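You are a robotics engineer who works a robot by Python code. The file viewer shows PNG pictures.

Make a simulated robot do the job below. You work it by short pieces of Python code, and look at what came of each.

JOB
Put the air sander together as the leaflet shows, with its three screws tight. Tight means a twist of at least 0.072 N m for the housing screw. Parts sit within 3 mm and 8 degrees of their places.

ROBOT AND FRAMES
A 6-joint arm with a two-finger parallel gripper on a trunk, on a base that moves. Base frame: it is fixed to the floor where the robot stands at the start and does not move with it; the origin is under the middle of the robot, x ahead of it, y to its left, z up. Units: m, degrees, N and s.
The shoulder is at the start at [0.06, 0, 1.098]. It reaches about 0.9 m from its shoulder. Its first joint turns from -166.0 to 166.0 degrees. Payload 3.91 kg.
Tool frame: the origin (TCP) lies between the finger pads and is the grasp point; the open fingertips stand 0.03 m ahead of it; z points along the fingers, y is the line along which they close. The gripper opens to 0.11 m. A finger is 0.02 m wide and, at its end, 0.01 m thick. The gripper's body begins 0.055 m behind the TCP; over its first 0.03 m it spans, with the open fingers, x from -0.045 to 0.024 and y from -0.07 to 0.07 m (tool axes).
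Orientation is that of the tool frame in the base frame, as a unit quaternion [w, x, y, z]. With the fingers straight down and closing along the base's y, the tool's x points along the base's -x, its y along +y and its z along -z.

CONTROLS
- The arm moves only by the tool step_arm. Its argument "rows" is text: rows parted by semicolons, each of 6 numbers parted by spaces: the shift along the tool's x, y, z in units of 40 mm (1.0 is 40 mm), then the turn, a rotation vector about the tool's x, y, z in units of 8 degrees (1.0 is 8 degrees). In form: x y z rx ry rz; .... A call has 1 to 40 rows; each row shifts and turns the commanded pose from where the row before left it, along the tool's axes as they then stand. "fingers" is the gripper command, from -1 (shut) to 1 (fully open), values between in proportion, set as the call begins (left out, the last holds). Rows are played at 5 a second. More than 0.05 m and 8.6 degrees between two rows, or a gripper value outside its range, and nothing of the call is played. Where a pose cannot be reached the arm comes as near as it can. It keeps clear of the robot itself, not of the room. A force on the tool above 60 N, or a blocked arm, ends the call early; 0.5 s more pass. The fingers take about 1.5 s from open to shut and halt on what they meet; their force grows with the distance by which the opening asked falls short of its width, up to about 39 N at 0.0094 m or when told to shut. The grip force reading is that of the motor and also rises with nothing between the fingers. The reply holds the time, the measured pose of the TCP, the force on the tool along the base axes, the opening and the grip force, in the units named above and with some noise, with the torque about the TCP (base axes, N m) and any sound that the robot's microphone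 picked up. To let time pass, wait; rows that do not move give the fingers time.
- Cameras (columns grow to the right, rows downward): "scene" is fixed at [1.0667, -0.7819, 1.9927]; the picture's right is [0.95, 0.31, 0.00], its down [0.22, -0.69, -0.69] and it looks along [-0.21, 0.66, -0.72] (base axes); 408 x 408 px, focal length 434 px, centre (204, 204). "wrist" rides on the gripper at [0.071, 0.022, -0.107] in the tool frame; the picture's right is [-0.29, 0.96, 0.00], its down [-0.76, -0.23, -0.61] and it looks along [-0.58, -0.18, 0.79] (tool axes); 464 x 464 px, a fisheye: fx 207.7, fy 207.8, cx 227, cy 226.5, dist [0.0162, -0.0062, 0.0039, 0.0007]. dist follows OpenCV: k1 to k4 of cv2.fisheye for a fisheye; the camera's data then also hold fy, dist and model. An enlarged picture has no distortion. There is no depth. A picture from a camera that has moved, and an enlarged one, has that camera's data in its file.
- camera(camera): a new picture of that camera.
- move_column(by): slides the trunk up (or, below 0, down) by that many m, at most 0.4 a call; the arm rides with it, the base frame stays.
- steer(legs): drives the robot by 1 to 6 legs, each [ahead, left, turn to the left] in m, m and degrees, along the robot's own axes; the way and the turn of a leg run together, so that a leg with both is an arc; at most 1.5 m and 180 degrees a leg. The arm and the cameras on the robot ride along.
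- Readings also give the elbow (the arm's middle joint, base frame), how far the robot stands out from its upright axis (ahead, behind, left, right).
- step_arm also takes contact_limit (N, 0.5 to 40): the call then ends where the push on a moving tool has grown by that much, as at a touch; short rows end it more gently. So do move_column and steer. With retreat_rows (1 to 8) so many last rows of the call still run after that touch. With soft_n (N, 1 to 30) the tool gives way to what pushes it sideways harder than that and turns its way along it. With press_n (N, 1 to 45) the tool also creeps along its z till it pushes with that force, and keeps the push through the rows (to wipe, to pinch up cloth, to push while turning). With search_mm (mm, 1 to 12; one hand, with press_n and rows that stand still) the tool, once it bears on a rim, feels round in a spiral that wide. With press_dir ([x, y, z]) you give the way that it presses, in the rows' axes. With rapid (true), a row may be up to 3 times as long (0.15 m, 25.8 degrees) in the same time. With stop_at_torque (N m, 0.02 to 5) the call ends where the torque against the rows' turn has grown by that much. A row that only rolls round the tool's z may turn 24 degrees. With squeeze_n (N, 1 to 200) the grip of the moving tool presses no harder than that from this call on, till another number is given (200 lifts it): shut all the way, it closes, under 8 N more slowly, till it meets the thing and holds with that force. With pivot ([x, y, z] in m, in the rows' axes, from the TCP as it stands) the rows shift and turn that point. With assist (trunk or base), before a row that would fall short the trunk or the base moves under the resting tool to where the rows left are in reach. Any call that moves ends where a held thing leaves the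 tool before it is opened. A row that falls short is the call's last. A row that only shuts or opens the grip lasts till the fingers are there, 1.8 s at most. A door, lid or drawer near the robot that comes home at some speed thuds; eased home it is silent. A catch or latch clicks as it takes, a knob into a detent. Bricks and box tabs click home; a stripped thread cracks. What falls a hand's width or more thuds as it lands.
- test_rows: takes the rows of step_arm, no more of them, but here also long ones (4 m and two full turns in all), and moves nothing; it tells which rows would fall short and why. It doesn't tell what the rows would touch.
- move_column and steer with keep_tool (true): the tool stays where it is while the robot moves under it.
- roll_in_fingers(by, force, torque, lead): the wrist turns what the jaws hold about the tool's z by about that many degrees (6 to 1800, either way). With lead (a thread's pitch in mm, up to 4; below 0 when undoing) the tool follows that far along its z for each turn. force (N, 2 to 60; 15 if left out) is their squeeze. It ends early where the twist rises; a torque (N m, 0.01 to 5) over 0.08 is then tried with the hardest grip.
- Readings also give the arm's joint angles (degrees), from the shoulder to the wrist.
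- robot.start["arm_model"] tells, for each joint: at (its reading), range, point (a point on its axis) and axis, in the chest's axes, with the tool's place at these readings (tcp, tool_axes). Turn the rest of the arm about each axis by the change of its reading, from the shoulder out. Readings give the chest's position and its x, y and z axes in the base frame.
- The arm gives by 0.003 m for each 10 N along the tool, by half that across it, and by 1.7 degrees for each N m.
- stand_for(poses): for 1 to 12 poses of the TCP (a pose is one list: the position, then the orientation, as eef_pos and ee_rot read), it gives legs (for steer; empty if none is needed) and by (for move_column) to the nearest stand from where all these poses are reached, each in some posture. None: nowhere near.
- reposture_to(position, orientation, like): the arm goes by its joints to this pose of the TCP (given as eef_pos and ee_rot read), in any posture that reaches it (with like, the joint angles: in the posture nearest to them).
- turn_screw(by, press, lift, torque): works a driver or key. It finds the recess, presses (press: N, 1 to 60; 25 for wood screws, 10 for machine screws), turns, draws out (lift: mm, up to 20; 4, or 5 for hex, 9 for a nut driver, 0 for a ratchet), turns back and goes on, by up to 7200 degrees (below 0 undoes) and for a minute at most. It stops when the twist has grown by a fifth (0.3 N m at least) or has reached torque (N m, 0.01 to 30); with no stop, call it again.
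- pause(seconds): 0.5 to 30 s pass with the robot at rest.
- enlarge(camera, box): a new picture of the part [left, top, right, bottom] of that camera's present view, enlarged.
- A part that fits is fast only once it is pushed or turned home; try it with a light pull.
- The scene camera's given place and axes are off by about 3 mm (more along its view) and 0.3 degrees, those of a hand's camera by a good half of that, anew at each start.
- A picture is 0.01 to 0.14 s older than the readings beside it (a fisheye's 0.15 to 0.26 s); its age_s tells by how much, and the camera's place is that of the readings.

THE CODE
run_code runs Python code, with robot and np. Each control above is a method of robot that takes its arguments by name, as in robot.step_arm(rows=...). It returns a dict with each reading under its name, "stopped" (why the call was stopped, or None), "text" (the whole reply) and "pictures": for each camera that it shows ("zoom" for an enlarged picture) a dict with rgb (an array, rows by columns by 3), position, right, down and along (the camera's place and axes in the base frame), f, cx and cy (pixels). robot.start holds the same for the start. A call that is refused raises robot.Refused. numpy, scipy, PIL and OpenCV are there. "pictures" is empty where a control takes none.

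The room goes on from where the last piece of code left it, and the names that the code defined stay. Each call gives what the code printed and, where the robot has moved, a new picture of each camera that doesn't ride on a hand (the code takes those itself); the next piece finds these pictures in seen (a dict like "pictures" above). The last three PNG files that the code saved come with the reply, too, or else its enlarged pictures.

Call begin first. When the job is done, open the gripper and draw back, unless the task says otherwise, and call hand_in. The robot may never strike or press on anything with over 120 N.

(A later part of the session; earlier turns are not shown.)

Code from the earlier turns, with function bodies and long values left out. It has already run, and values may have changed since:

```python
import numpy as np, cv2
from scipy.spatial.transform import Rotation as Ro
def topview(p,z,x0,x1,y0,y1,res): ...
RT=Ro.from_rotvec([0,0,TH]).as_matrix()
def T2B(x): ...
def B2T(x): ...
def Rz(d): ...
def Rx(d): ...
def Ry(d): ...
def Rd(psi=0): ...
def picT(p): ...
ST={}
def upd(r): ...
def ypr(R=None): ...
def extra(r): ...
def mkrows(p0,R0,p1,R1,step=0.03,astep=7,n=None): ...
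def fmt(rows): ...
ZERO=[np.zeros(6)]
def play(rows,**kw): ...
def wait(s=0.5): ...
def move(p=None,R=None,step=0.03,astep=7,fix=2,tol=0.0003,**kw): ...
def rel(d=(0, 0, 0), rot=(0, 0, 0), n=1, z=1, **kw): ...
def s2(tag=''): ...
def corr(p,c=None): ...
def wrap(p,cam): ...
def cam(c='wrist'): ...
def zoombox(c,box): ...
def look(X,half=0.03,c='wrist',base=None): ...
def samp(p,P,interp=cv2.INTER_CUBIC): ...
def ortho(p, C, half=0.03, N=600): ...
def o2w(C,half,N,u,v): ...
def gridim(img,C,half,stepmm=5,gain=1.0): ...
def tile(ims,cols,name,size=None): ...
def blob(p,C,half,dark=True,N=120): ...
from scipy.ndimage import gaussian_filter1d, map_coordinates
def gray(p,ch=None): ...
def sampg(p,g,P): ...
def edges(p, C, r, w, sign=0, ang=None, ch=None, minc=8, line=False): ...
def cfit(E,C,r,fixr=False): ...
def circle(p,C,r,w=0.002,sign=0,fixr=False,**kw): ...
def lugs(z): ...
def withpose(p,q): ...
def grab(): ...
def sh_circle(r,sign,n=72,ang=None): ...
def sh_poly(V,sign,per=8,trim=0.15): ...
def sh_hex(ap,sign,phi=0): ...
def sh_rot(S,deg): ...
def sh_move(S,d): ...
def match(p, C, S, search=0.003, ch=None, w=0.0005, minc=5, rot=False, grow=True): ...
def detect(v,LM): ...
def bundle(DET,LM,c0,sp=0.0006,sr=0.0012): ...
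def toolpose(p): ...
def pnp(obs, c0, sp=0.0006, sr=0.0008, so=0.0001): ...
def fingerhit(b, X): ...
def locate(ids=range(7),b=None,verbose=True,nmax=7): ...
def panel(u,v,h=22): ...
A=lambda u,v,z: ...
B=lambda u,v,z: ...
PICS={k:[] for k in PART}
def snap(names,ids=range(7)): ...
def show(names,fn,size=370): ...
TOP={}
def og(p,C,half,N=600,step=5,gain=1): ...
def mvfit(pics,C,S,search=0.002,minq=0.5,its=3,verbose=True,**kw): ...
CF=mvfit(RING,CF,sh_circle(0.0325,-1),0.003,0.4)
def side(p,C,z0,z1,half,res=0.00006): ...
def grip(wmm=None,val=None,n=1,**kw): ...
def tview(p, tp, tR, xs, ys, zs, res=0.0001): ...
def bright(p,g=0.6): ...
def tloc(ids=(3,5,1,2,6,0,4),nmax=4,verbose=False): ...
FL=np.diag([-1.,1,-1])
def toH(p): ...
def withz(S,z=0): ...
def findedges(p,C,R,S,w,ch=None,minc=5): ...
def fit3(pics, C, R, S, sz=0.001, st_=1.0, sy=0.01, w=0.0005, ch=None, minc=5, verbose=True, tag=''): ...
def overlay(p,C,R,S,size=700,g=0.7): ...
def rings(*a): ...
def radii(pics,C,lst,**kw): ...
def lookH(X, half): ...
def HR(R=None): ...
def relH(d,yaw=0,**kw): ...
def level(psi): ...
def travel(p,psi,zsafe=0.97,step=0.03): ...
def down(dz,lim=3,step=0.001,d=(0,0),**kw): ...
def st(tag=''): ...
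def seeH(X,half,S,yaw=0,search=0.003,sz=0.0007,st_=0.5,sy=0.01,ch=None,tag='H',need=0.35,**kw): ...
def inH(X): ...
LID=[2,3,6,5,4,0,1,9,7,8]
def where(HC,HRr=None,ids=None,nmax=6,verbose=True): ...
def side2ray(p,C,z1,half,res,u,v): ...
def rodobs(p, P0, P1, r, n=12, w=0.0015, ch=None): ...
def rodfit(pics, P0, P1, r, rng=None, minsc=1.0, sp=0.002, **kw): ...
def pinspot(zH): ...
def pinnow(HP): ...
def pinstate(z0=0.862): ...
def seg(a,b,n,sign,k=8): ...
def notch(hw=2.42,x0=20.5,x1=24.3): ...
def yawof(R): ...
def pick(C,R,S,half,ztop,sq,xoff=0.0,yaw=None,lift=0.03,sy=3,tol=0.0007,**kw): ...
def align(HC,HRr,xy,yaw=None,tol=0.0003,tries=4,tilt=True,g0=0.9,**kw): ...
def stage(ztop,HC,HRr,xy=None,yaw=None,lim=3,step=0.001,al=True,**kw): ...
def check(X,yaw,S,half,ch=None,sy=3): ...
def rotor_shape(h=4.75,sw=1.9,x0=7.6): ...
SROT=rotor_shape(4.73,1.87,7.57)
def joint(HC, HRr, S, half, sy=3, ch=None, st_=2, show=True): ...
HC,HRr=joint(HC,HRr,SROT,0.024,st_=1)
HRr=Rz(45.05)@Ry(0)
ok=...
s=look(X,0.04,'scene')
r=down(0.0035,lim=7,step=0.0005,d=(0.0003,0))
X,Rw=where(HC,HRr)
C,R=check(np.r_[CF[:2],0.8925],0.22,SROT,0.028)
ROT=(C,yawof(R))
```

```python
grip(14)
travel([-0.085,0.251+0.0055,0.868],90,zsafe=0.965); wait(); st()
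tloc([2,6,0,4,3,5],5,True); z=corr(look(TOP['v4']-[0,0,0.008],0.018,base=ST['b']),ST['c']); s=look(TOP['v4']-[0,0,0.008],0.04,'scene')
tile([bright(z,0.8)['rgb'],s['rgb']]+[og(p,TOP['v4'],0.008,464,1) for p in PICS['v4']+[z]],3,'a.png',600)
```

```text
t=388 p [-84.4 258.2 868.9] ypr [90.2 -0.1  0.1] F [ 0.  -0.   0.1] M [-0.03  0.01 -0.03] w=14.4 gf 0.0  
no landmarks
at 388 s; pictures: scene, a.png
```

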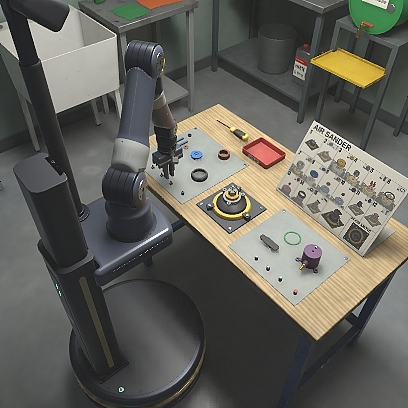

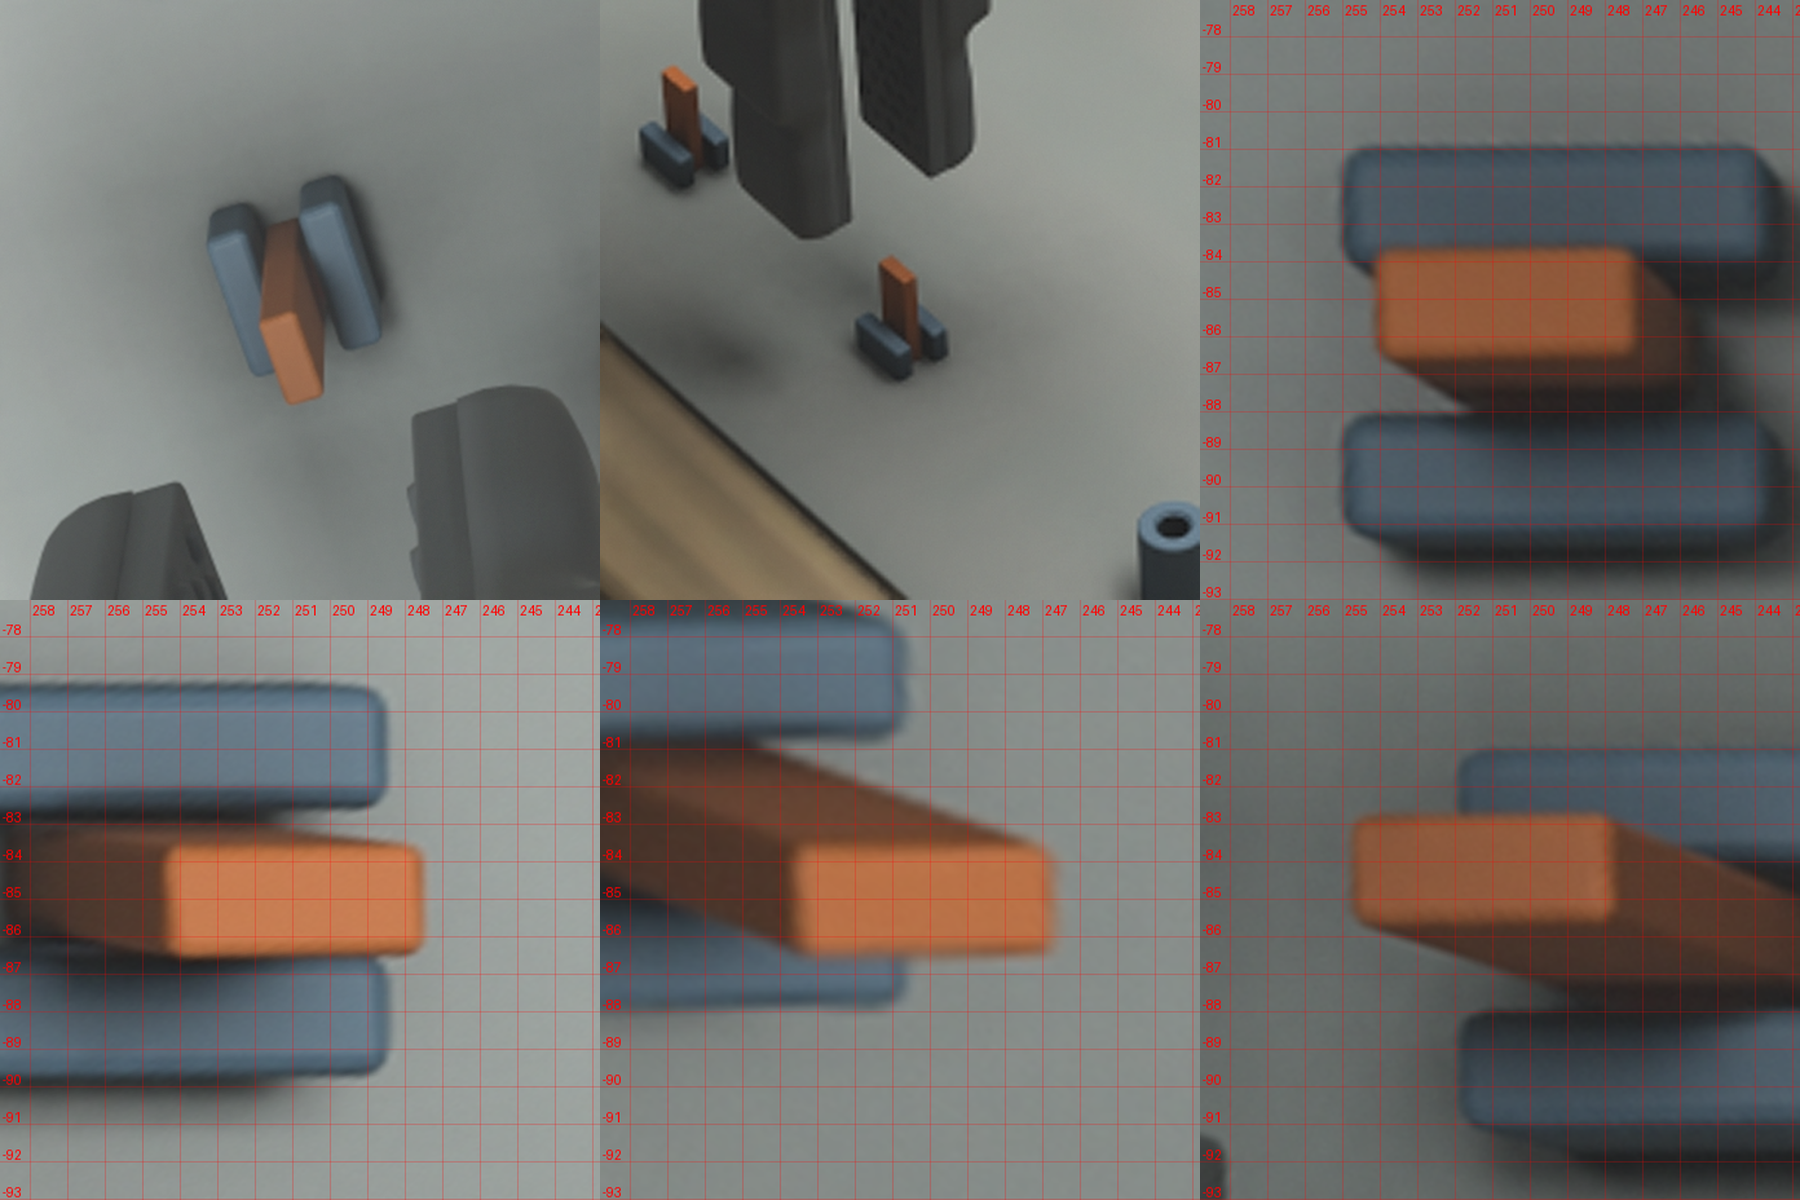

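```python
lib13=r'''
def boxhit(o,X,lo,hi):
    d=X-o; d=np.where(np.abs(d)<1e-9,1e-9,d); t0=(np.array(lo)-o)/d; t1=(np.array(hi)-o)/d
    tn=np.minimum(t0,t1).max(1); tf=np.maximum(t0,t1).min(1); return (tn<tf)&(tn<0.999)&(tf>0)
def handocc(o,X,w,m=0.0004):
    # o, X in the hand frame H
    h=w/2+0.0008-m; occ=np.zeros(len(X),bool)
    for s in(1,-1):
        for lo,hi in [((-0.0097-m,h,-0.0316-m),(0.0097+m,h+0.0105+2*m,-0.008)),((-0.0105,h,-0.009),(0.0105,h+0.015,0.06))]:
            a,b=sorted([lo[1]*s,hi[1]*s]); occ|=boxhit(o,X,(lo[0],a,lo[2]),(hi[0],b,hi[2]))
    return occ|boxhit(o,X,(-0.025,-0.072,0.054),(0.046,0.072,0.11))
def boxedges(hx,hy,h,inner=True,step=0.0006):
    lo=np.array([-hx,-hy,-h]); hi=np.array([hx,hy,0])
    def f(o):
        P=[];T=[];N=[]
        for ax in range(3):
            i,j=[k for k in range(3) if k!=ax]
            for si in(0,1):
                for sj in(0,1):
                    vi=o[i]>hi[i] if si else o[i]<lo[i]; vj=o[j]>hi[j] if sj else o[j]<lo[j]
                    if vi==vj: continue
                    for s in np.arange(lo[ax]+0.0006,hi[ax]-0.0005,step):
                        p=np.zeros(3); p[ax]=s; p[i]=(hi if si else lo)[i]; p[j]=(hi if sj else lo)[j]; n=np.zeros(3); n[i]=2*si-1; n[j]=2*sj-1
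                        P.append(p-n*0.00005); T.append(np.eye(3)[ax]); N.append(n)
        return np.array(P),np.array(T),np.array(N)
    return f
def fitE(pics,C,R,model,gfun,sign=-1,sp=(0.002,0.002,0.001),sr=(2,2,2),w=0.0012,hand=None,minc=6,tag='',verbose=True,occ=None):
    # silhouette fit; sign -1: gfun's value falls outward. hand: (origin, H axes, opening) in the pictures' frame
    C0=np.array(C,float); R0=np.array(R); x=np.zeros(7); G=[gfun(p) for p in pics]
    pose=lambda x:(C0+x[:3]*1e-3,Ro.from_rotvec(np.radians(x[3:6])).as_matrix()@R0)
    for it,ww in enumerate([w,w*0.6,0.0004,0.0003]):
        C,R=pose(x); E=[]
        for p,g in zip(pics,G):
            P,T,N=model(R.T@(p['position']-C)); X=C+P@R.T; ok=np.ones(len(P),bool)
            if hand is not None: ok&=~handocc(hand[1].T@(p['position']-hand[0]),(X-hand[0])@hand[1],hand[2])
            if occ is not None: ok&=~occ(p,X)
            V=X-p['position']; dist=np.linalg.norm(V,axis=1); n=np.cross(T@R.T,V); n/=np.linalg.norm(n,axis=1)[:,None]; n*=np.sign((n*(N@R.T)).sum(1))[:,None]
            px=dist.mean()/p['f']; hw=max(ww,2.5*px); rs=np.linspace(-hw,hw,61); dr=rs[1]-rs[0]; sg=max(0.9*px/dr,1)
            v=sampg(p,g,X[:,None]+n[:,None]*rs[:,None]); d=gaussian_filter1d(v,sg,axis=1,order=1,mode='nearest')*sg*4; d=np.abs(d) if sign==0 else d*sign
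            ok&=~np.isnan(d).any(1); d=np.nan_to_num(d); k=np.argmax(d,1); ii=np.arange(len(P)); ok&=(k>1)&(k<59)&(d[ii,k]>minc); k=np.clip(k,1,59)
            off=rs[k]+dr*(d[ii,k-1]-d[ii,k+1])/(2*(d[ii,k-1]-2*d[ii,k]+d[ii,k+1])-1e-12)
            Q=X+n*off[:,None]; m=np.cross(T@R.T,Q-p['position']); m/=np.linalg.norm(m,axis=1)[:,None]; m*=np.sign((m*n).sum(1))[:,None]
            E.append((P[ok],Q[ok],m[ok],px))
        def res(x):
            C,R=pose(x); return np.concatenate([x[:3]*1e-3/np.array(sp),x[3:6]/np.array(sr),[x[6]/0.06]]+[(((C+P@R.T-Q)*m).sum(1)+x[6]*1e-3)/max(px*0.6,0.0001) for P,Q,m,px in E])
        for k in range(6):
            f=res(x); J=np.stack([(res(x+np.eye(7)[j]*1e-3)-f)/1e-3 for j in range(7)],1); W=np.ones(len(f)); W[7:]=1/np.sqrt(1+(f[7:]/(1 if k>1 or it>1 else 6))**2)
            x=x-np.linalg.lstsq(J*W[:,None],f*W,rcond=None)[0]
    f=res(x); sd=np.sqrt(np.diag(np.linalg.pinv((J*W[:,None]).T@(J*W[:,None])))); C,R=pose(x); ST['ninl']=int((np.abs(f[7:])<1.5).sum())
    if verbose: print(tag,'C',np.round(C*1000,2),'ypr',np.round(Ro.from_matrix(R).as_euler('zyx',degrees=True),2),'sd',np.round(sd[:6],2),'inl',ST['ninl'],[len(e[0]) for e in E],'bias %.2f'%x[6])
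    return C,R
def overE(p,C,R,model,size=700,g=0.7):
    P=model(R.T@(p['position']-C))[0]; return overlay(p,C,R,np.c_[P[:,:2],np.zeros((len(P),3)),P[:,2]],size,g)
def orange(p):
    g=p['rgb'].astype(float); return 300*(g[...,0]-g[...,1])/(g[...,0]+g[...,1]+20)
'''
exec(lib13)
MV=boxedges(0.0035,0.0015,0.0195)
def seeV(X,hand=True,w=0.002,sr=(1,1,2),sp=(0.002,0.002,0.0006)):
    z=lookH(np.array(X)-[0,0,0.008],0.018); h=toH(z); ST['h']=h
    C,R=fitE([h],X,np.eye(3),MV,orange,w=w,sr=sr,sp=sp,hand=(np.zeros(3),np.eye(3),ST['r']['grip_width']),tag='vane')
    if ST['ninl']<25: overE(h,C,R,MV).save('fail.png'); raise RuntimeError('vane not found')
    return C,R
C,R=seeV(inH([-0.085,0.2509,0.821]),sr=(0.3,0.3,2))
overE(ST['h'],C,R,MV).save('a.png')
```

```text
vane C [ -8.92  -0.92 -48.04] ypr [0.37 0.   0.04] sd [0.24 0.09 0.57 0.13 0.23 0.51] inl 90 [90] bias -0.08
at 388 s; pictures: a.png
```

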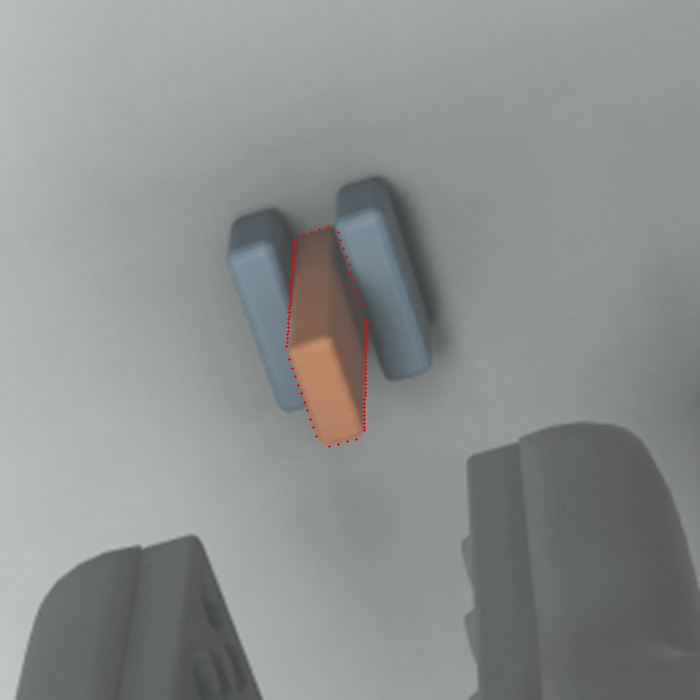

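```python
def pickvane(C):
    relH([C[0]+0.0053,C[1]-0.00012,C[2]+0.0255],n=4,contact_limit=5); s=ST['r']['stopped']; wait(); st()
    if s: raise RuntimeError(s)
    zt=0.5*(-0.0255+0.821-ST['p'][2])
    C,R=seeV([-0.0053,0,zt],sr=(0.3,0.3,2),sp=(0.002,0.002,0.0005))
    for i in range(2):
        if abs(C[1]-0.00012)>0.00045 or abs(C[0]+0.0053)>0.001:
            R_=ST['R']; d=HR()@np.array([C[0]+0.0053,C[1]-0.00012,0])*0.6
            play(mkrows(np.zeros(3),R_,d+[0,0,0.0015],R_)+mkrows(np.zeros(3),R_,np.array([0,0,-0.0015]),R_,n=2)+ZERO); wait()
            C,R=seeV([-0.0053,0,0.5*(-0.0255+0.821-ST['p'][2])],sr=(0.3,0.3,2),sp=(0.002,0.002,0.0005))
    grip(val=-1,squeeze_n=12); wait(); st()
    down(-0.014,lim=5,step=0.002); rel((0,0,0.02),n=2); wait(); st()
    return seeV([C[0],0.0001,C[2]],sr=(1,3,1),sp=(0.001,0.001,0.0005))
HC,HRr=pickvane(C)
s=look(ST['p']+[0,0,-0.035],0.04,'scene')
tile([overE(ST['h'],HC,HRr,MV),s['rgb']],2,'a.png',700)
```

```text
t=390 p [-83.6 255.8 845.3] ypr [90.2 -0.1  0.1] F [0.2 0.4 0.2] M [ 0.02 -0.01 -0.01] w=14.4 gf 0.1  
vane C [ -5.98   0.46 -25.05] ypr [ 0.73 -0.08  0.03] sd [0.24 0.08 0.47 0.14 0.24 0.51] inl 89 [90] bias -0.10
 t=392 p [-84.3 254.2 846.2] ypr [90.   0.2  0.2] F [-0.3 -0.8  1.9] M [-0.01 -0.01  0.01] w=2.2 gf 16.7  
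 t=395 p [-83.6 253.3 878.7] ypr [90.   0.3  0.3] F [-0.2 -0.   0.1] M [-0.01 -0.02  0.04] w=2.2 gf 15.9  
vane C [ -6.09   0.43 -25.13] ypr [ 0.03 -1.51 -0.31] sd [0.28 0.1  0.48 0.21 0.55 0.78] inl 47 [49] bias -0.07
at 395 s; pictures: scene, a.png
```

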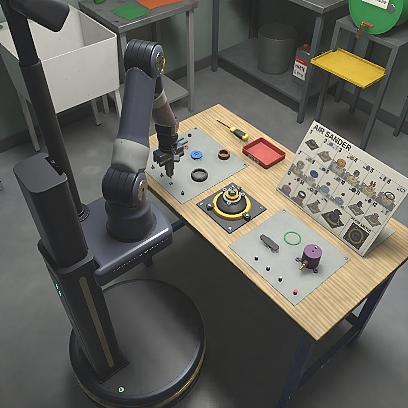

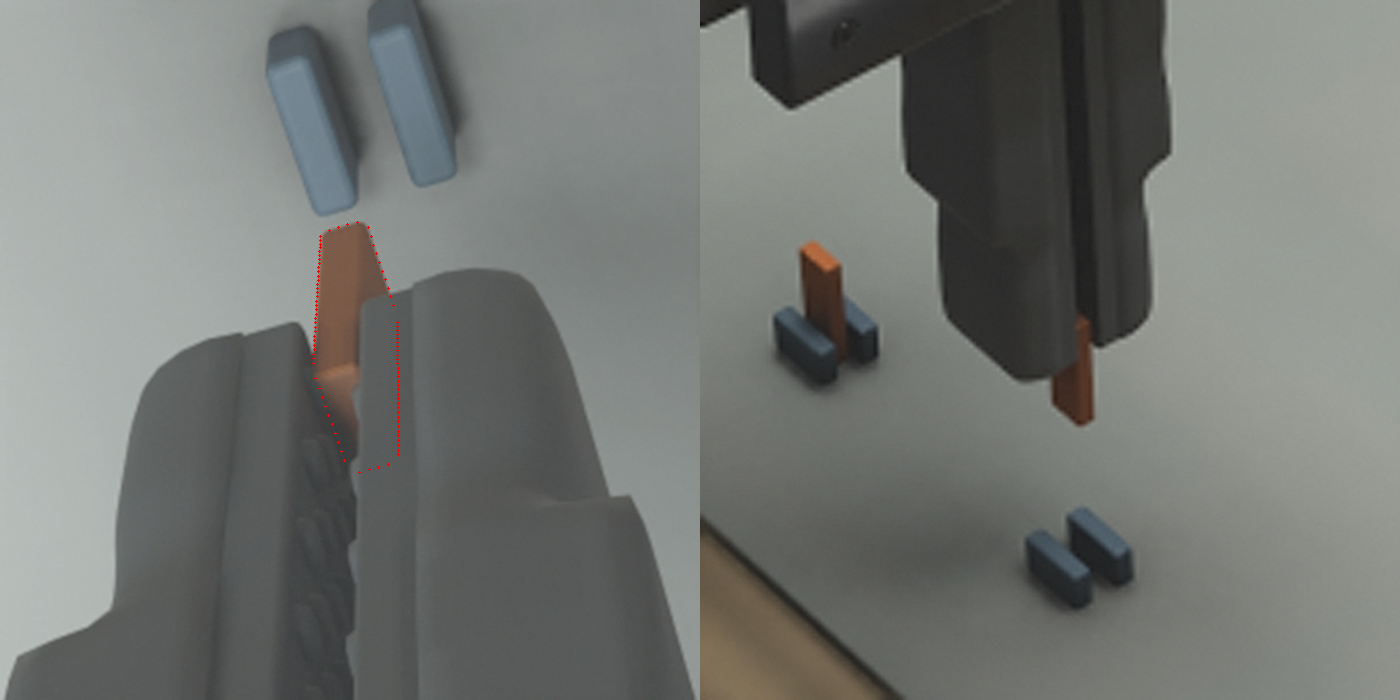

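```python
def slotxy(k,r=0.01155):
    a=np.radians(ROT[1]+90*k); return ROT[0][:2]+r*np.array([np.cos(a),np.sin(a)])
def jointV(HC,HRr):
    X,Rw=where(HC,HRr); H=ST['tR']@FL; Xm=X-[0,0,0.012]; z=corr(look(Xm,0.018,base=ST['b']),ST['c']); s=look(Xm,0.04,'scene')
    X,Rw=fitE([z,s],X,Rw,MV,orange,w=0.001,sr=(2,2,1),sp=(0.001,0.001,0.0007),hand=(ST['tp'],H,ST['r']['grip_width']),tag='joint')
    s2=dict(s); tile([overE(z,X,Rw,MV),overE(s,X,Rw,MV,1600).crop((450,450,1150,1150))],2,'a.png')
    HC=H.T@(X-ST['tp']); HRr=H.T@Rw; print('in hand',np.round(HC*1000,2),np.round(Ro.from_matrix(HRr).as_euler('zyx',degrees=True),2),'bottom',np.round((HC-HRr[:,2]*0.0195)*1000,2)); return HC,HRr
k=1; psi=ROT[1]+90*k
travel(np.r_[slotxy(k),0.967]-Rz(psi)@[HC[0],HC[1],0],psi,zsafe=0.975); wait(); st()
HC,HRr=jointV(HC,np.eye(3))
```

```text
t=401 p [ 14.3  22.9 967.4] ypr [90.  0. -0.] F [ 0.1  0.  -0.5] M [-0.02  0.01 -0.03] w=2.2 gf 16.3  
locate [2, 3, 6, 5, 4, 0] res mrad [0.06 0.11 0.01 0.13 0.05 0.07] tcp [ 14.33  24.74 967.16] ypr [90.04 -0.    0.1 ]
joint C [ 13.84  18.99 942.2 ] ypr [90.51 -1.06  1.72] sd [0.06 0.09 0.1  0.41 0.21 0.63] inl 77 [50, 49] bias -0.04
in hand [ -5.79   0.5  -24.94] [ 0.44 -1.61 -1.06] bottom [ -5.24   0.13 -44.43]
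at 401 s; pictures: scene, a.png
```

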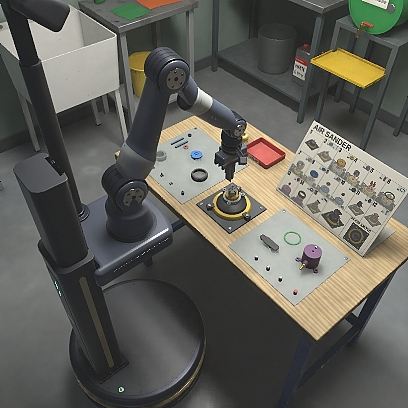

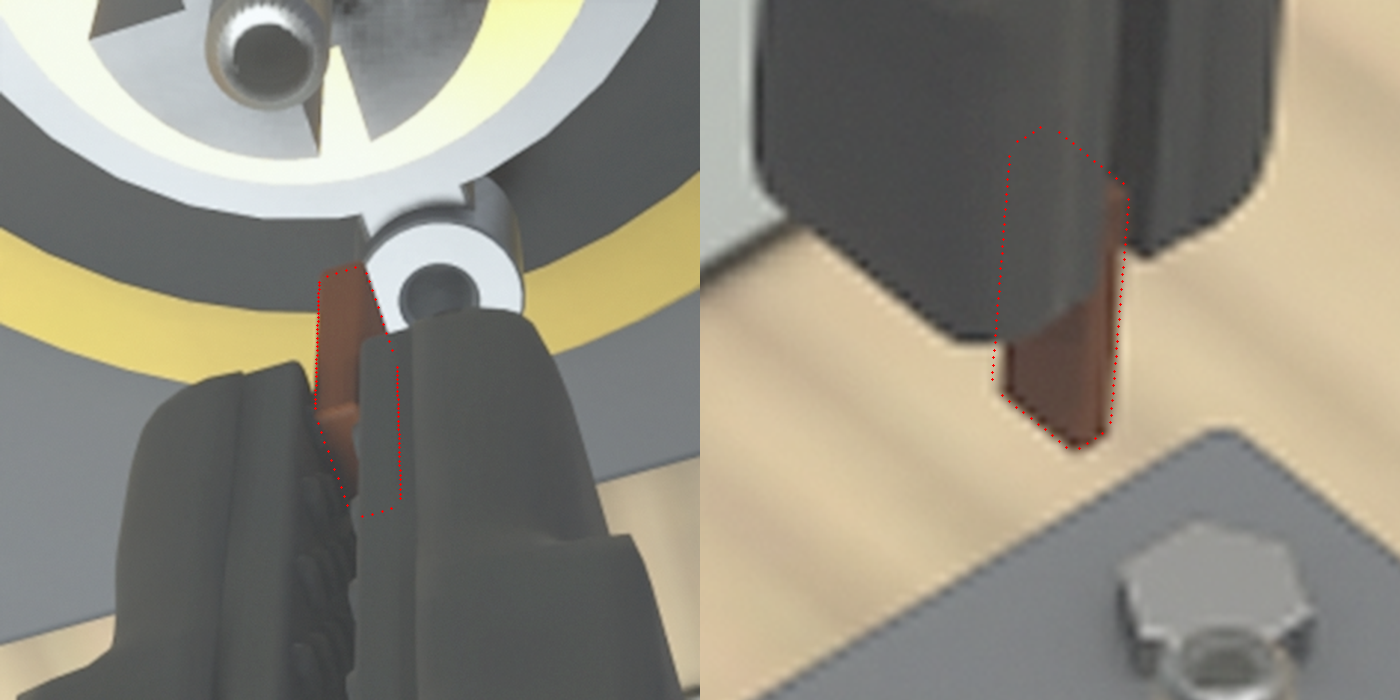

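```python
def vanein(HB,k):
    xy=slotxy(k); psi=ROT[1]+90*k
    X,Rw=align(HB,np.eye(3),xy,psi,tries=2,tol=0.0005)
    r=down(X[2]-0.8947,lim=2.5,step=0.0015); s=r['stopped']; wait(); st(s or '')
    if s: return False
    X,Rw=align(HB,np.eye(3),xy,psi,tries=4,tol=0.0003,g0=0.6)
    r=down(X[2]-0.8885,lim=2,step=0.0005); s=r['stopped']; wait(); st((s or '')[:20])
    X,Rw=where(HB,verbose=False); print('  bottom',np.round(X*1000,2),'err',np.round((xy-X[:2])*1000,2))
    return X[2]<0.8905
def pics2(X,half=0.02):
    z=corr(look(X,half,base=ST['b']),ST['c']); s=look(X,0.04,'scene')
    tile([bright(z,0.7)['rgb'],bright(s,0.7)['rgb'][102:306,102:306]],2,'a.png',700); return z,s
HB=np.array([-0.0053,0.00013,-0.0444])
print(vanein(HB,k)); _=pics2(np.r_[slotxy(k),0.892])
```

```text
part [ 14.21  19.52 922.74] ypr [90.04  0.    0.1 ] err [ 1.53 -2.57]
  part [ 15.63  17.05 922.77] ypr [90.05 -0.01  0.08] err [ 0.11 -0.1 ]
 t=407 p [ 17.8  21.1 939.1] ypr [90.  0. -0.] F [-0.4 -0.  -0.2] M [-0.01  0.01  0.01] w=2.2 gf 15.7  
  part [ 16.18  16.89 894.05] ypr [90.04  0.02  0.08] err [-0.44  0.06]
  part [ 15.42  16.53 894.21] ypr [90.04  0.05  0.09] err [0.31 0.42]
  part [ 15.26  16.94 894.31] ypr [90.04  0.04  0.09] err [0.48 0.01]
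  part [ 15.76  16.44 893.07] ypr [90.03  0.02  0.09] err [-0.02  0.51]
stopped in row 9: th t=414 p [ 16.4  21.6 935. ] ypr [90.4 -0.2  0.2] F [-0.3  1.3 -0.3] M [ 0.07 -0.02  0.01] w=2.2 gf 16.0  
  bottom [ 15.74  16.55 890.95] err [-0.   0.4]
False
at 414 s; pictures: scene, a.png
```

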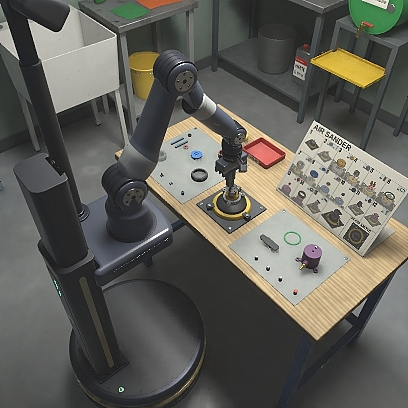

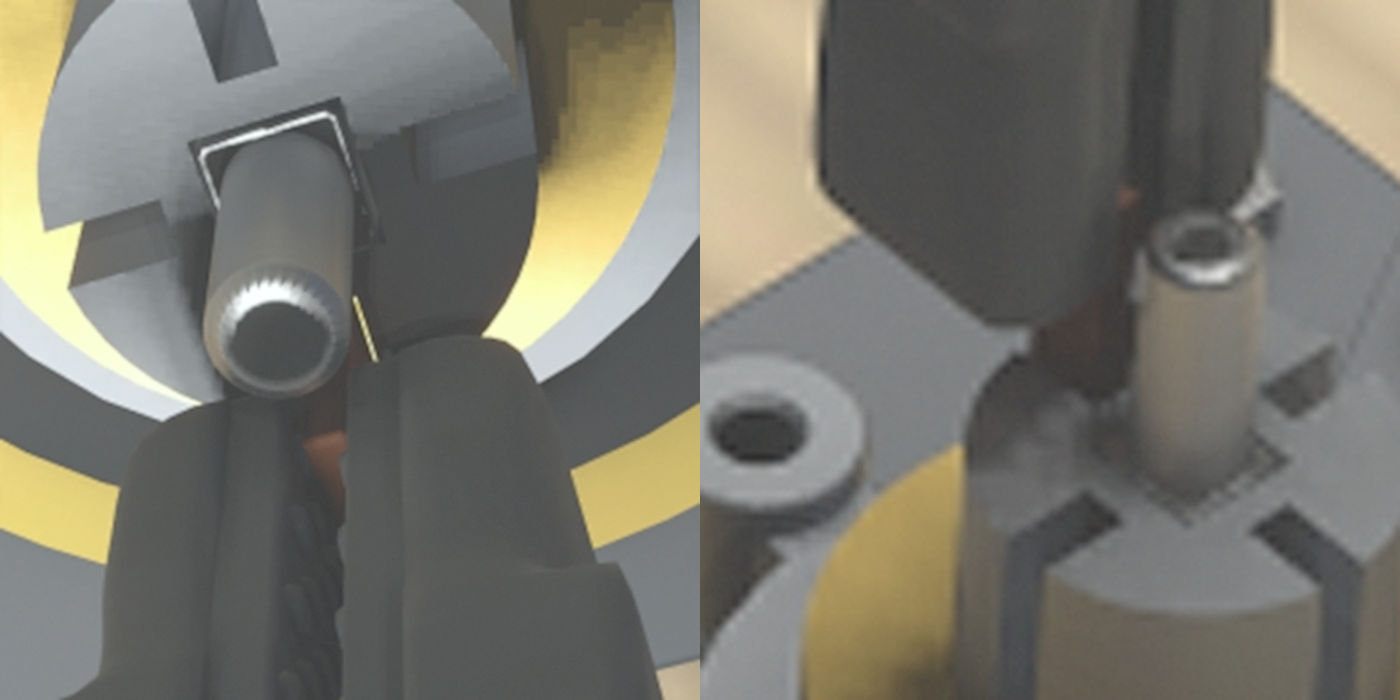

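```python
r=down(0.002,lim=3,d=(0,0.0005)); print(r['stopped']); wait(); st()
X,Rw=where(HB,verbose=False); print(X*1000)
r=down(X[2]-0.8803,lim=3,step=0.0007); print(r['stopped']); wait(); st()
X,Rw=where(HB,verbose=False); print(X*1000,(slotxy(k)-X[:2])*1000); _=pics2(np.r_[slotxy(k),0.892])
```

```text
None
 t=415 p [ 16.6  21.2 933.4] ypr [90.4 -0.2  0.1] F [ 0.3 -0.   0.1] M [-0.01  0.02 -0.01] w=2.2 gf 16.4  
[ 15.614   16.8409 888.9365]
None
 t=419 p [ 17.3  22.5 924.3] ypr [90.4 -0.2  0.1] F [ 0.  -0.4  0.4] M [ 0.04 -0.02  0.03] w=2.2 gf 15.9  
[ 16.1787  17.4583 880.0534] [-0.4401 -0.5076]
at 419 s; pictures: scene, a.png
```

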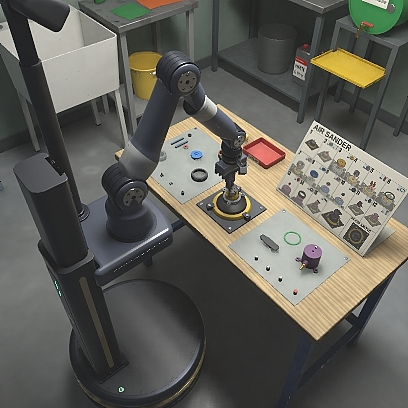

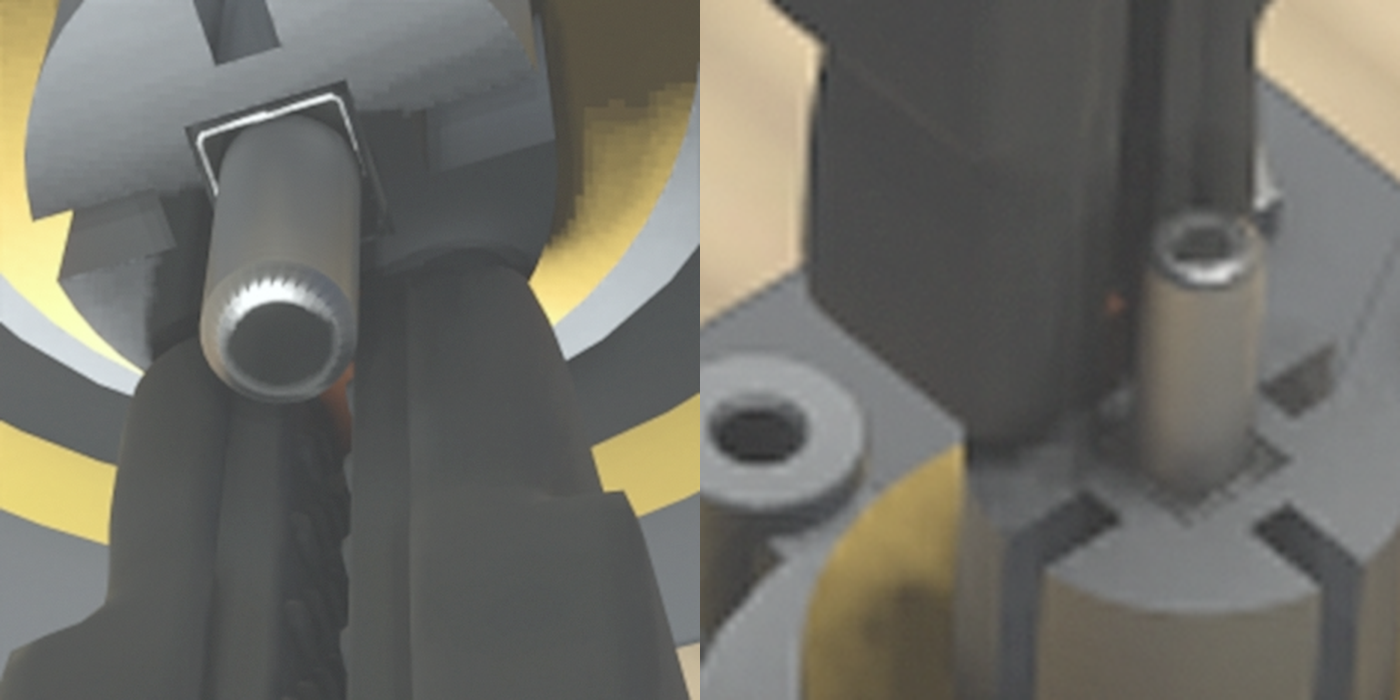

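```python
def vanedrop(HB,k):
    for i in range(3):
        X,Rw=where(HB,verbose=False); e=slotxy(k,0.01125)-X[:2]; print('  bottom',np.round(X*1000,2),'err',np.round(e*1000,2))
        if np.linalg.norm(e)<0.00035 or i==2: break
        R_=ST['R']; play(mkrows(np.zeros(3),R_,np.r_[e*0.7,0.001],R_,n=2)+mkrows(np.zeros(3),R_,np.array([0,0,-0.001]),R_,n=2)+ZERO); wait(); st()
    grip(5.6); wait(0.6); st()
    down(-0.012,lim=4,step=0.002); rel((0,0,0.025),n=3); wait(); st()
def vanes(show=True):
    tloc(LID,6); X=np.r_[ROT[0][:2],0.8921]; z=corr(look(X-[0,0,0.004],0.028,base=ST['b']),ST['c']); s=look(X,0.04,'scene')
    tile([bright(z,0.8)['rgb'],bright(s,0.8)['rgb'][82:326,82:326],og(bright(z,0.8),X,0.02,640,2)],3,'a.png',640)
vanedrop(HB,k); grip(50); rel((0,0.025,0.012)); wait(); vanes()
```

```text
bottom [ 16.18  17.46 880.06] err [-0.44 -0.81]
 t=421 p [ 17.   20.7 925.2] ypr [90.4 -0.2  0.1] F [0.  0.9 0.3] M [ 0.06 -0.01 -0.01] w=2.2 gf 15.9  
  bottom [ 15.52  16.6  880.19] err [0.22 0.05]
 t=422 p [ 17.2  22.1 923.4] ypr [90.4 -0.1  0. ] F [-0.3 -0.1 -0.1] M [-0.01  0.02  0.02] w=6.3 gf 0.1  
 t=425 p [ 15.5  21.  962.6] ypr [90.4 -0.1  0. ] F [-0.1 -0.1 -0. ] M [ 0.01  0.01 -0.01] w=6.3 gf 0.1
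at 427 s; pictures: scene, a.png
```

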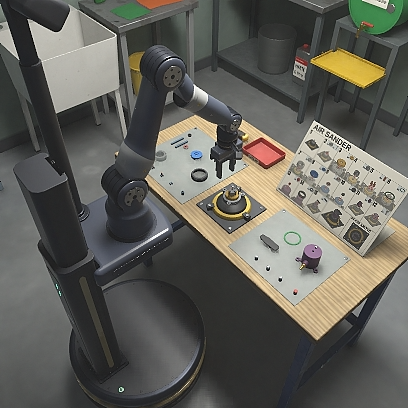

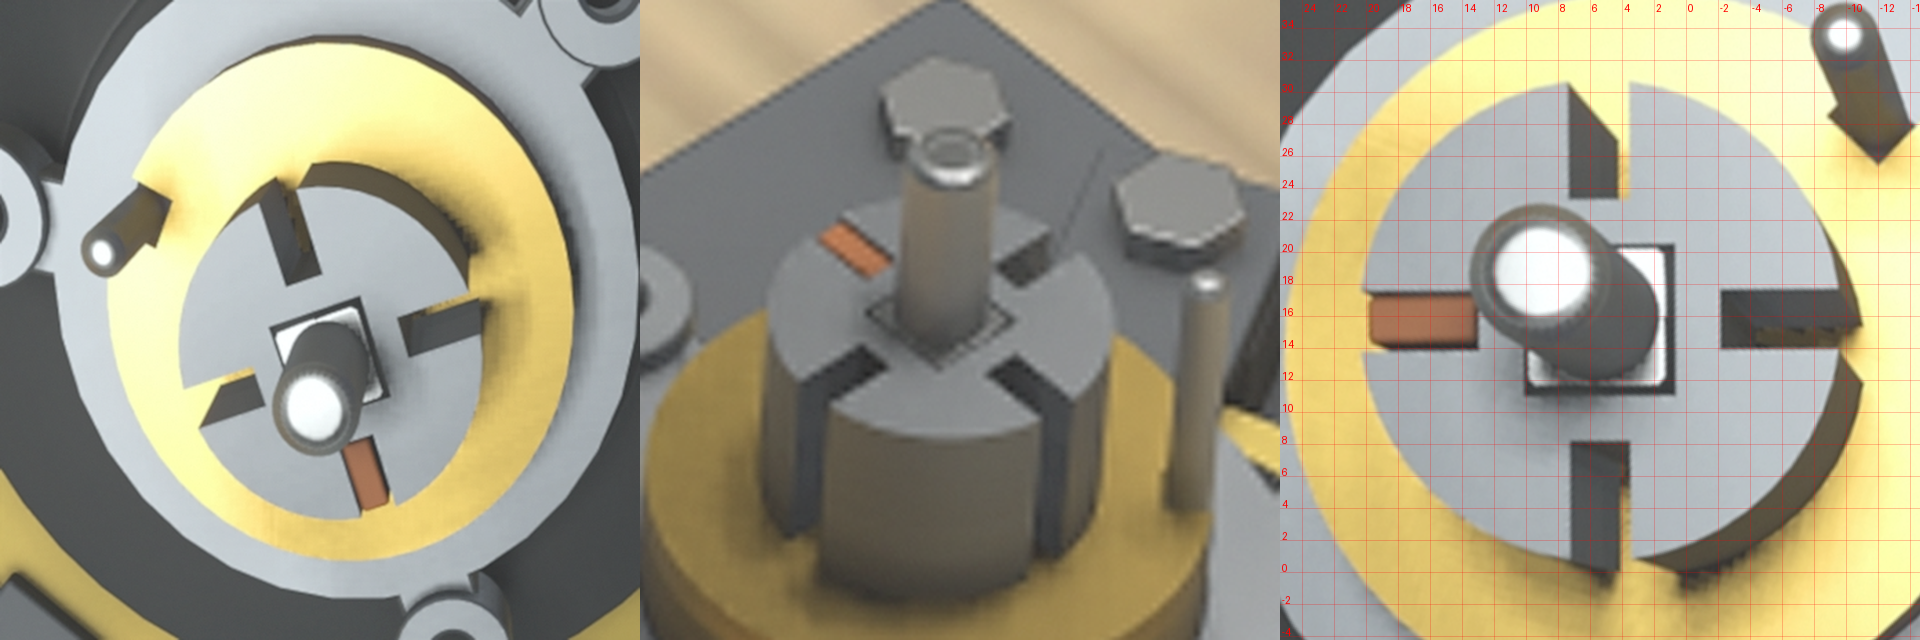

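```python
def fetchvane(l,k):
    grip(14)
    if ypr()[0]<-60: travel([-0.03,0.1,0.975],0,zsafe=0.975)
    travel([-0.085,l+0.0053,0.866],90,zsafe=0.965); wait(); st()
    C,R=seeV(inH([-0.085,l,0.821]),sr=(0.3,0.3,2),w=0.0028)
    HC,HRr=pickvane(C)
    psi=ROT[1]+90*k
    if psi<-60: travel([-0.03,0.1,0.975],0,zsafe=0.975)
    travel(np.r_[slotxy(k),0.967]-Rz(psi)@[HC[0],HC[1],0],psi,zsafe=0.975); wait(); st()
    HC,HRr=jointV(HC,np.eye(3)); HB=HC-HRr[:,2]*0.0195
    return HB
k=0; HB=fetchvane(0.313,k)
```

```text
t=436 p [-87.  319.6 864.6] ypr [89.8 -0.   0.3] F [-0.   0.2  0.1] M [-0.01  0.    0.  ] w=14.1 gf 0.0  
vane C [ -7.93  -1.62 -43.7 ] ypr [ 0.82 -0.   -0.03] sd [0.25 0.09 0.57 0.14 0.23 0.53] inl 87 [90] bias -0.08
 t=438 p [-84.  315.2 846.8] ypr [89.8 -0.   0.3] F [0.3 0.1 0.5] M [0.03 0.01 0.03] w=14.1 gf 0.0  
vane C [ -4.54   0.35 -25.74] ypr [ 1.22 -0.06  0.  ] sd [0.24 0.08 0.47 0.13 0.24 0.5 ] inl 90 [90] bias -0.10
 t=439 p [-83.8 316.1 846.5] ypr [89.7 -0.  -0.1] F [-0.  -0.3  0.1] M [ 0.04 -0.    0.  ] w=1.9 gf 13.3  
 t=442 p [-84.8 316.3 881. ] ypr [89.7 -0.  -0.1] F [ 0.1 -0.3 -0.3] M [-0.01  0.02  0.  ] w=1.9 gf 12.8  
vane C [ -4.78   0.31 -25.82] ypr [-0.22 -0.98 -0.94] sd [0.3  0.11 0.48 0.23 0.65 0.83] inl 44 [47] bias -0.06
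 t=449 p [ 31.9   7.  967.7] ypr [ 0.4  0.2 -0.1] F [0.  0.4 0.1] M [-0.    0.02  0.  ] w=1.9 gf 13.4  
locate [2, 3, 6, 5, 4, 0] res mrad [0.22 0.02 0.05 0.07 0.05 0.02] tcp [ 31.52   7.29 967.59] ypr [ 0.34  0.23 -0.13]
joint C [ 27.15   7.51 942.66] ypr [ 1.59  0.98 -0.63] sd [0.11 0.06 0.08 0.2  0.39 0.82] inl 63 [39, 45] bias -0.02
in hand [ -4.27   0.3  -24.94] [ 1.25  0.75 -0.5 ] bottom [ -4.52   0.13 -44.44]
at 449 s; pictures: scene, a.png
```

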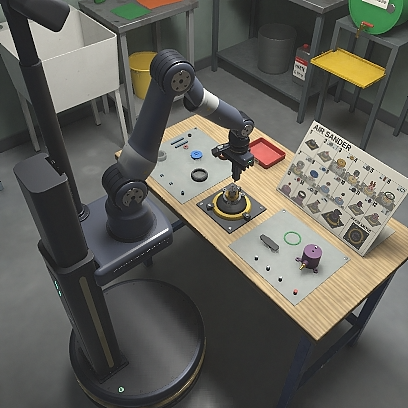

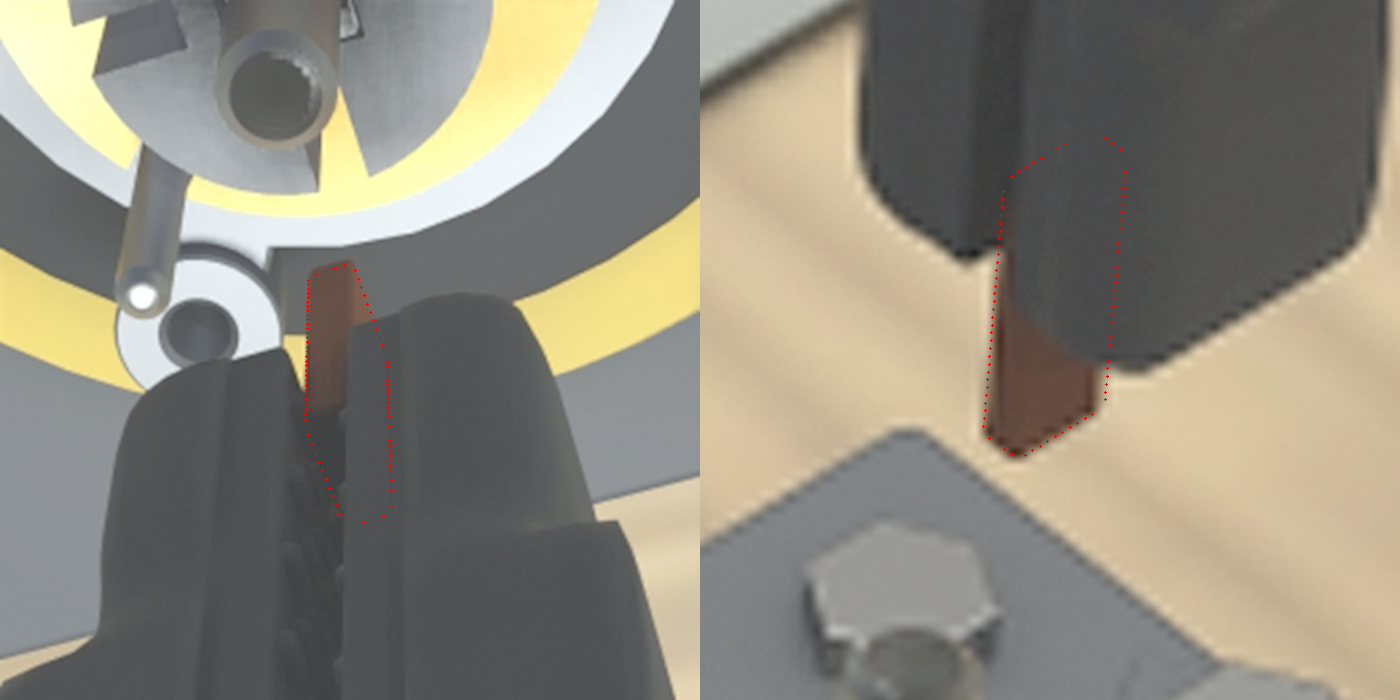

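```python
def slotxy(k,r=0.0117):
    a=np.radians(ROT[1]+90*k); return ROT[0][:2]+r*np.array([np.cos(a),np.sin(a)])
def vanedeep(HB,k):
    for i in range(4):
        X,Rw=where(HB,verbose=False); zend=0.8922+0.0007+0.0316+HB[2]; print('  bottom',np.round(X*1000,2))
        if X[2]<zend+0.0006: return True
        e=(slotxy(k,0.0115)-X[:2])*0.6; F=np.array(ST['r']['mean force'])@RT; e+=np.where(np.abs(F[:2])>0.8,F[:2]*0.0002,0)
        r=down(X[2]-zend,lim=3,step=0.0007,d=e); s=r['stopped']; wait(); st((s or '')[:20])
    return False
HB[1]=0.00013
ok=vanein(HB,k)
if ok: ok=vanedeep(HB,k)
print(ok); _=pics2(np.r_[slotxy(k),0.892],0.024)
```

```text
part [ 26.82   7.29 923.17] ypr [ 0.34  0.23 -0.13] err [ 0.67 -1.85]
  part [ 26.98   5.1  922.69] ypr [ 0.33  0.28 -0.12] err [0.5  0.34]
 t=455 p [ 31.1   5.2 939.6] ypr [ 0.4  0.2 -0.1] F [ 0.4 -0.4 -0.1] M [-0.01  0.03  0.  ] w=1.9 gf 13.6  
  part [ 27.1    4.87 894.49] ypr [ 0.33  0.27 -0.09] err [0.38 0.58]
  part [ 26.97   5.27 894.61] ypr [ 0.34  0.27 -0.09] err [0.52 0.18]
  part [ 27.26   5.08 894.33] ypr [ 0.33  0.27 -0.09] err [0.22 0.36]
  part [ 27.23   5.45 894.51] ypr [ 0.34  0.28 -0.09] err [ 0.25 -0.  ]
 t=464 p [ 33.8   3.4 933.3] ypr [ 0.4  0.2 -0.1] F [0.2 0.1 0. ] M [-0.01 -0.03  0.01] w=1.9 gf 13.7  
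  bottom [ 27.68   5.47 887.8 ] err [-0.2  -0.02]
  bottom [ 27.68   5.47 887.8 ]
 t=467 p [ 31.5   5.7 925.2] ypr [ 0.4  0.2 -0.1] F [ 0.  -0.  -0.6] M [-0.02  0.03  0.  ] w=1.9 gf 13.2  
  bottom [ 27.79   5.59 880.91]
 t=468 p [ 31.4   5.9 924.3] ypr [ 0.4  0.2 -0.1] F [ 0.5 -0.   0.4] M [ 0.01 -0.   -0.02] w=1.9 gf 13.1  
  bottom [ 27.07   5.44 880.2 ]
True
at 468 s; pictures: scene, a.png
```

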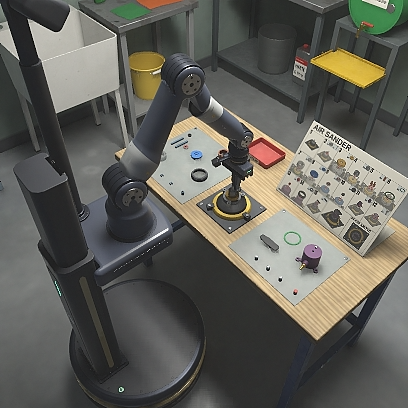

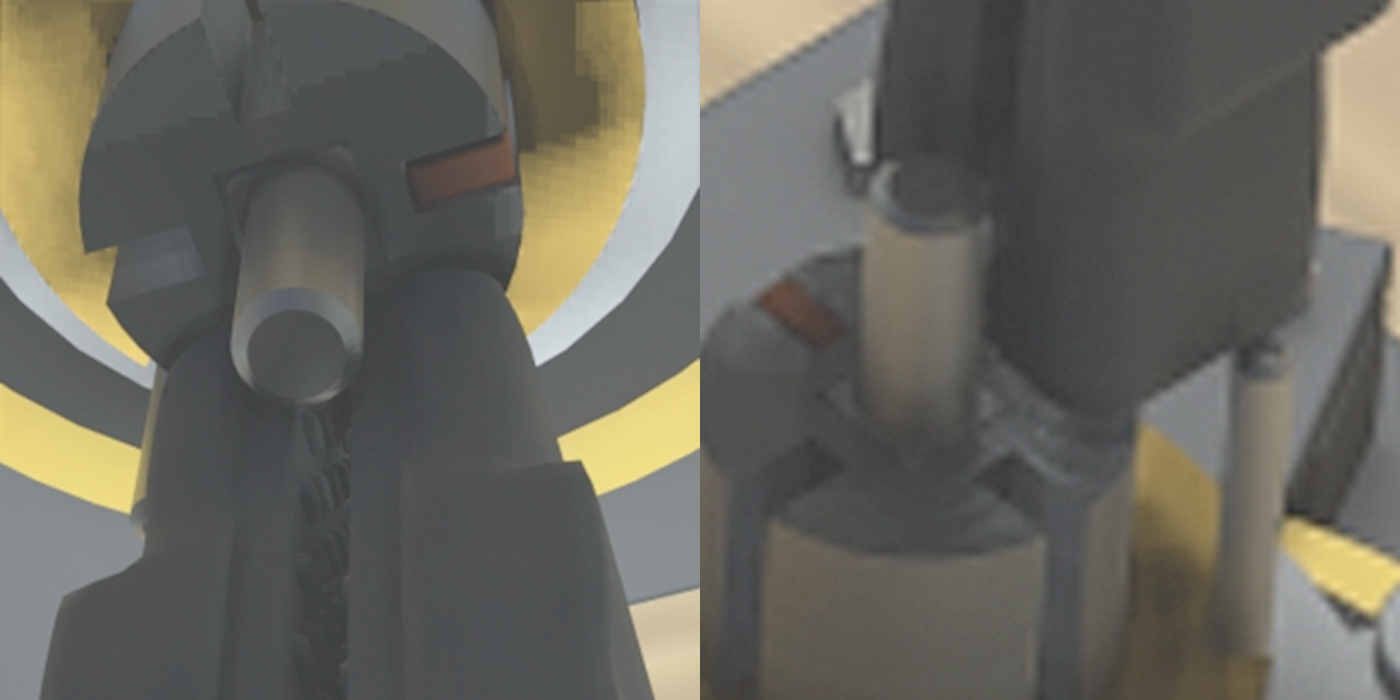

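```python
def vanedrop(HB,k):
    for i in range(3):
        X,Rw=where(HB,verbose=False); e=slotxy(k,0.01125)-X[:2]; print('  bottom',np.round(X*1000,2),'err',np.round(e*1000,2))
        if np.linalg.norm(e)<0.00035 or i==2: break
        R_=ST['R']; play(mkrows(np.zeros(3),R_,np.r_[e*0.7,0.001],R_,n=2)+mkrows(np.zeros(3),R_,np.array([0,0,-0.001]),R_,n=2)+ZERO); wait(); st()
    grip(ST['r']['grip_width']*1000+3.4); wait(0.6); st()
    r=down(-0.012,lim=4,step=0.002); print(r['stopped']); rel((0,0,0.028),n=3); wait(); st()
vanedrop(HB,k); grip(50); relH((0.028,0,0.012)); wait(); vanes()
```

```text
bottom [ 27.06   5.44 880.2 ] err [-0.03  0.  ]
 t=469 p [ 31.5   5.4 923.8] ypr [ 0.4  0.2 -0.1] F [ 0.1  0.1 -0.2] M [-0.01  0.   -0.02] w=4.3 gf 0.0  
None
 t=472 p [ 31.6   4.9 964.8] ypr [ 0.4  0.2 -0.1] F [ 0.2 -0.3 -0. ] M [-0.03 -0.02  0.  ] w=4.3 gf 0.1
at 475 s; pictures: scene, a.png
```

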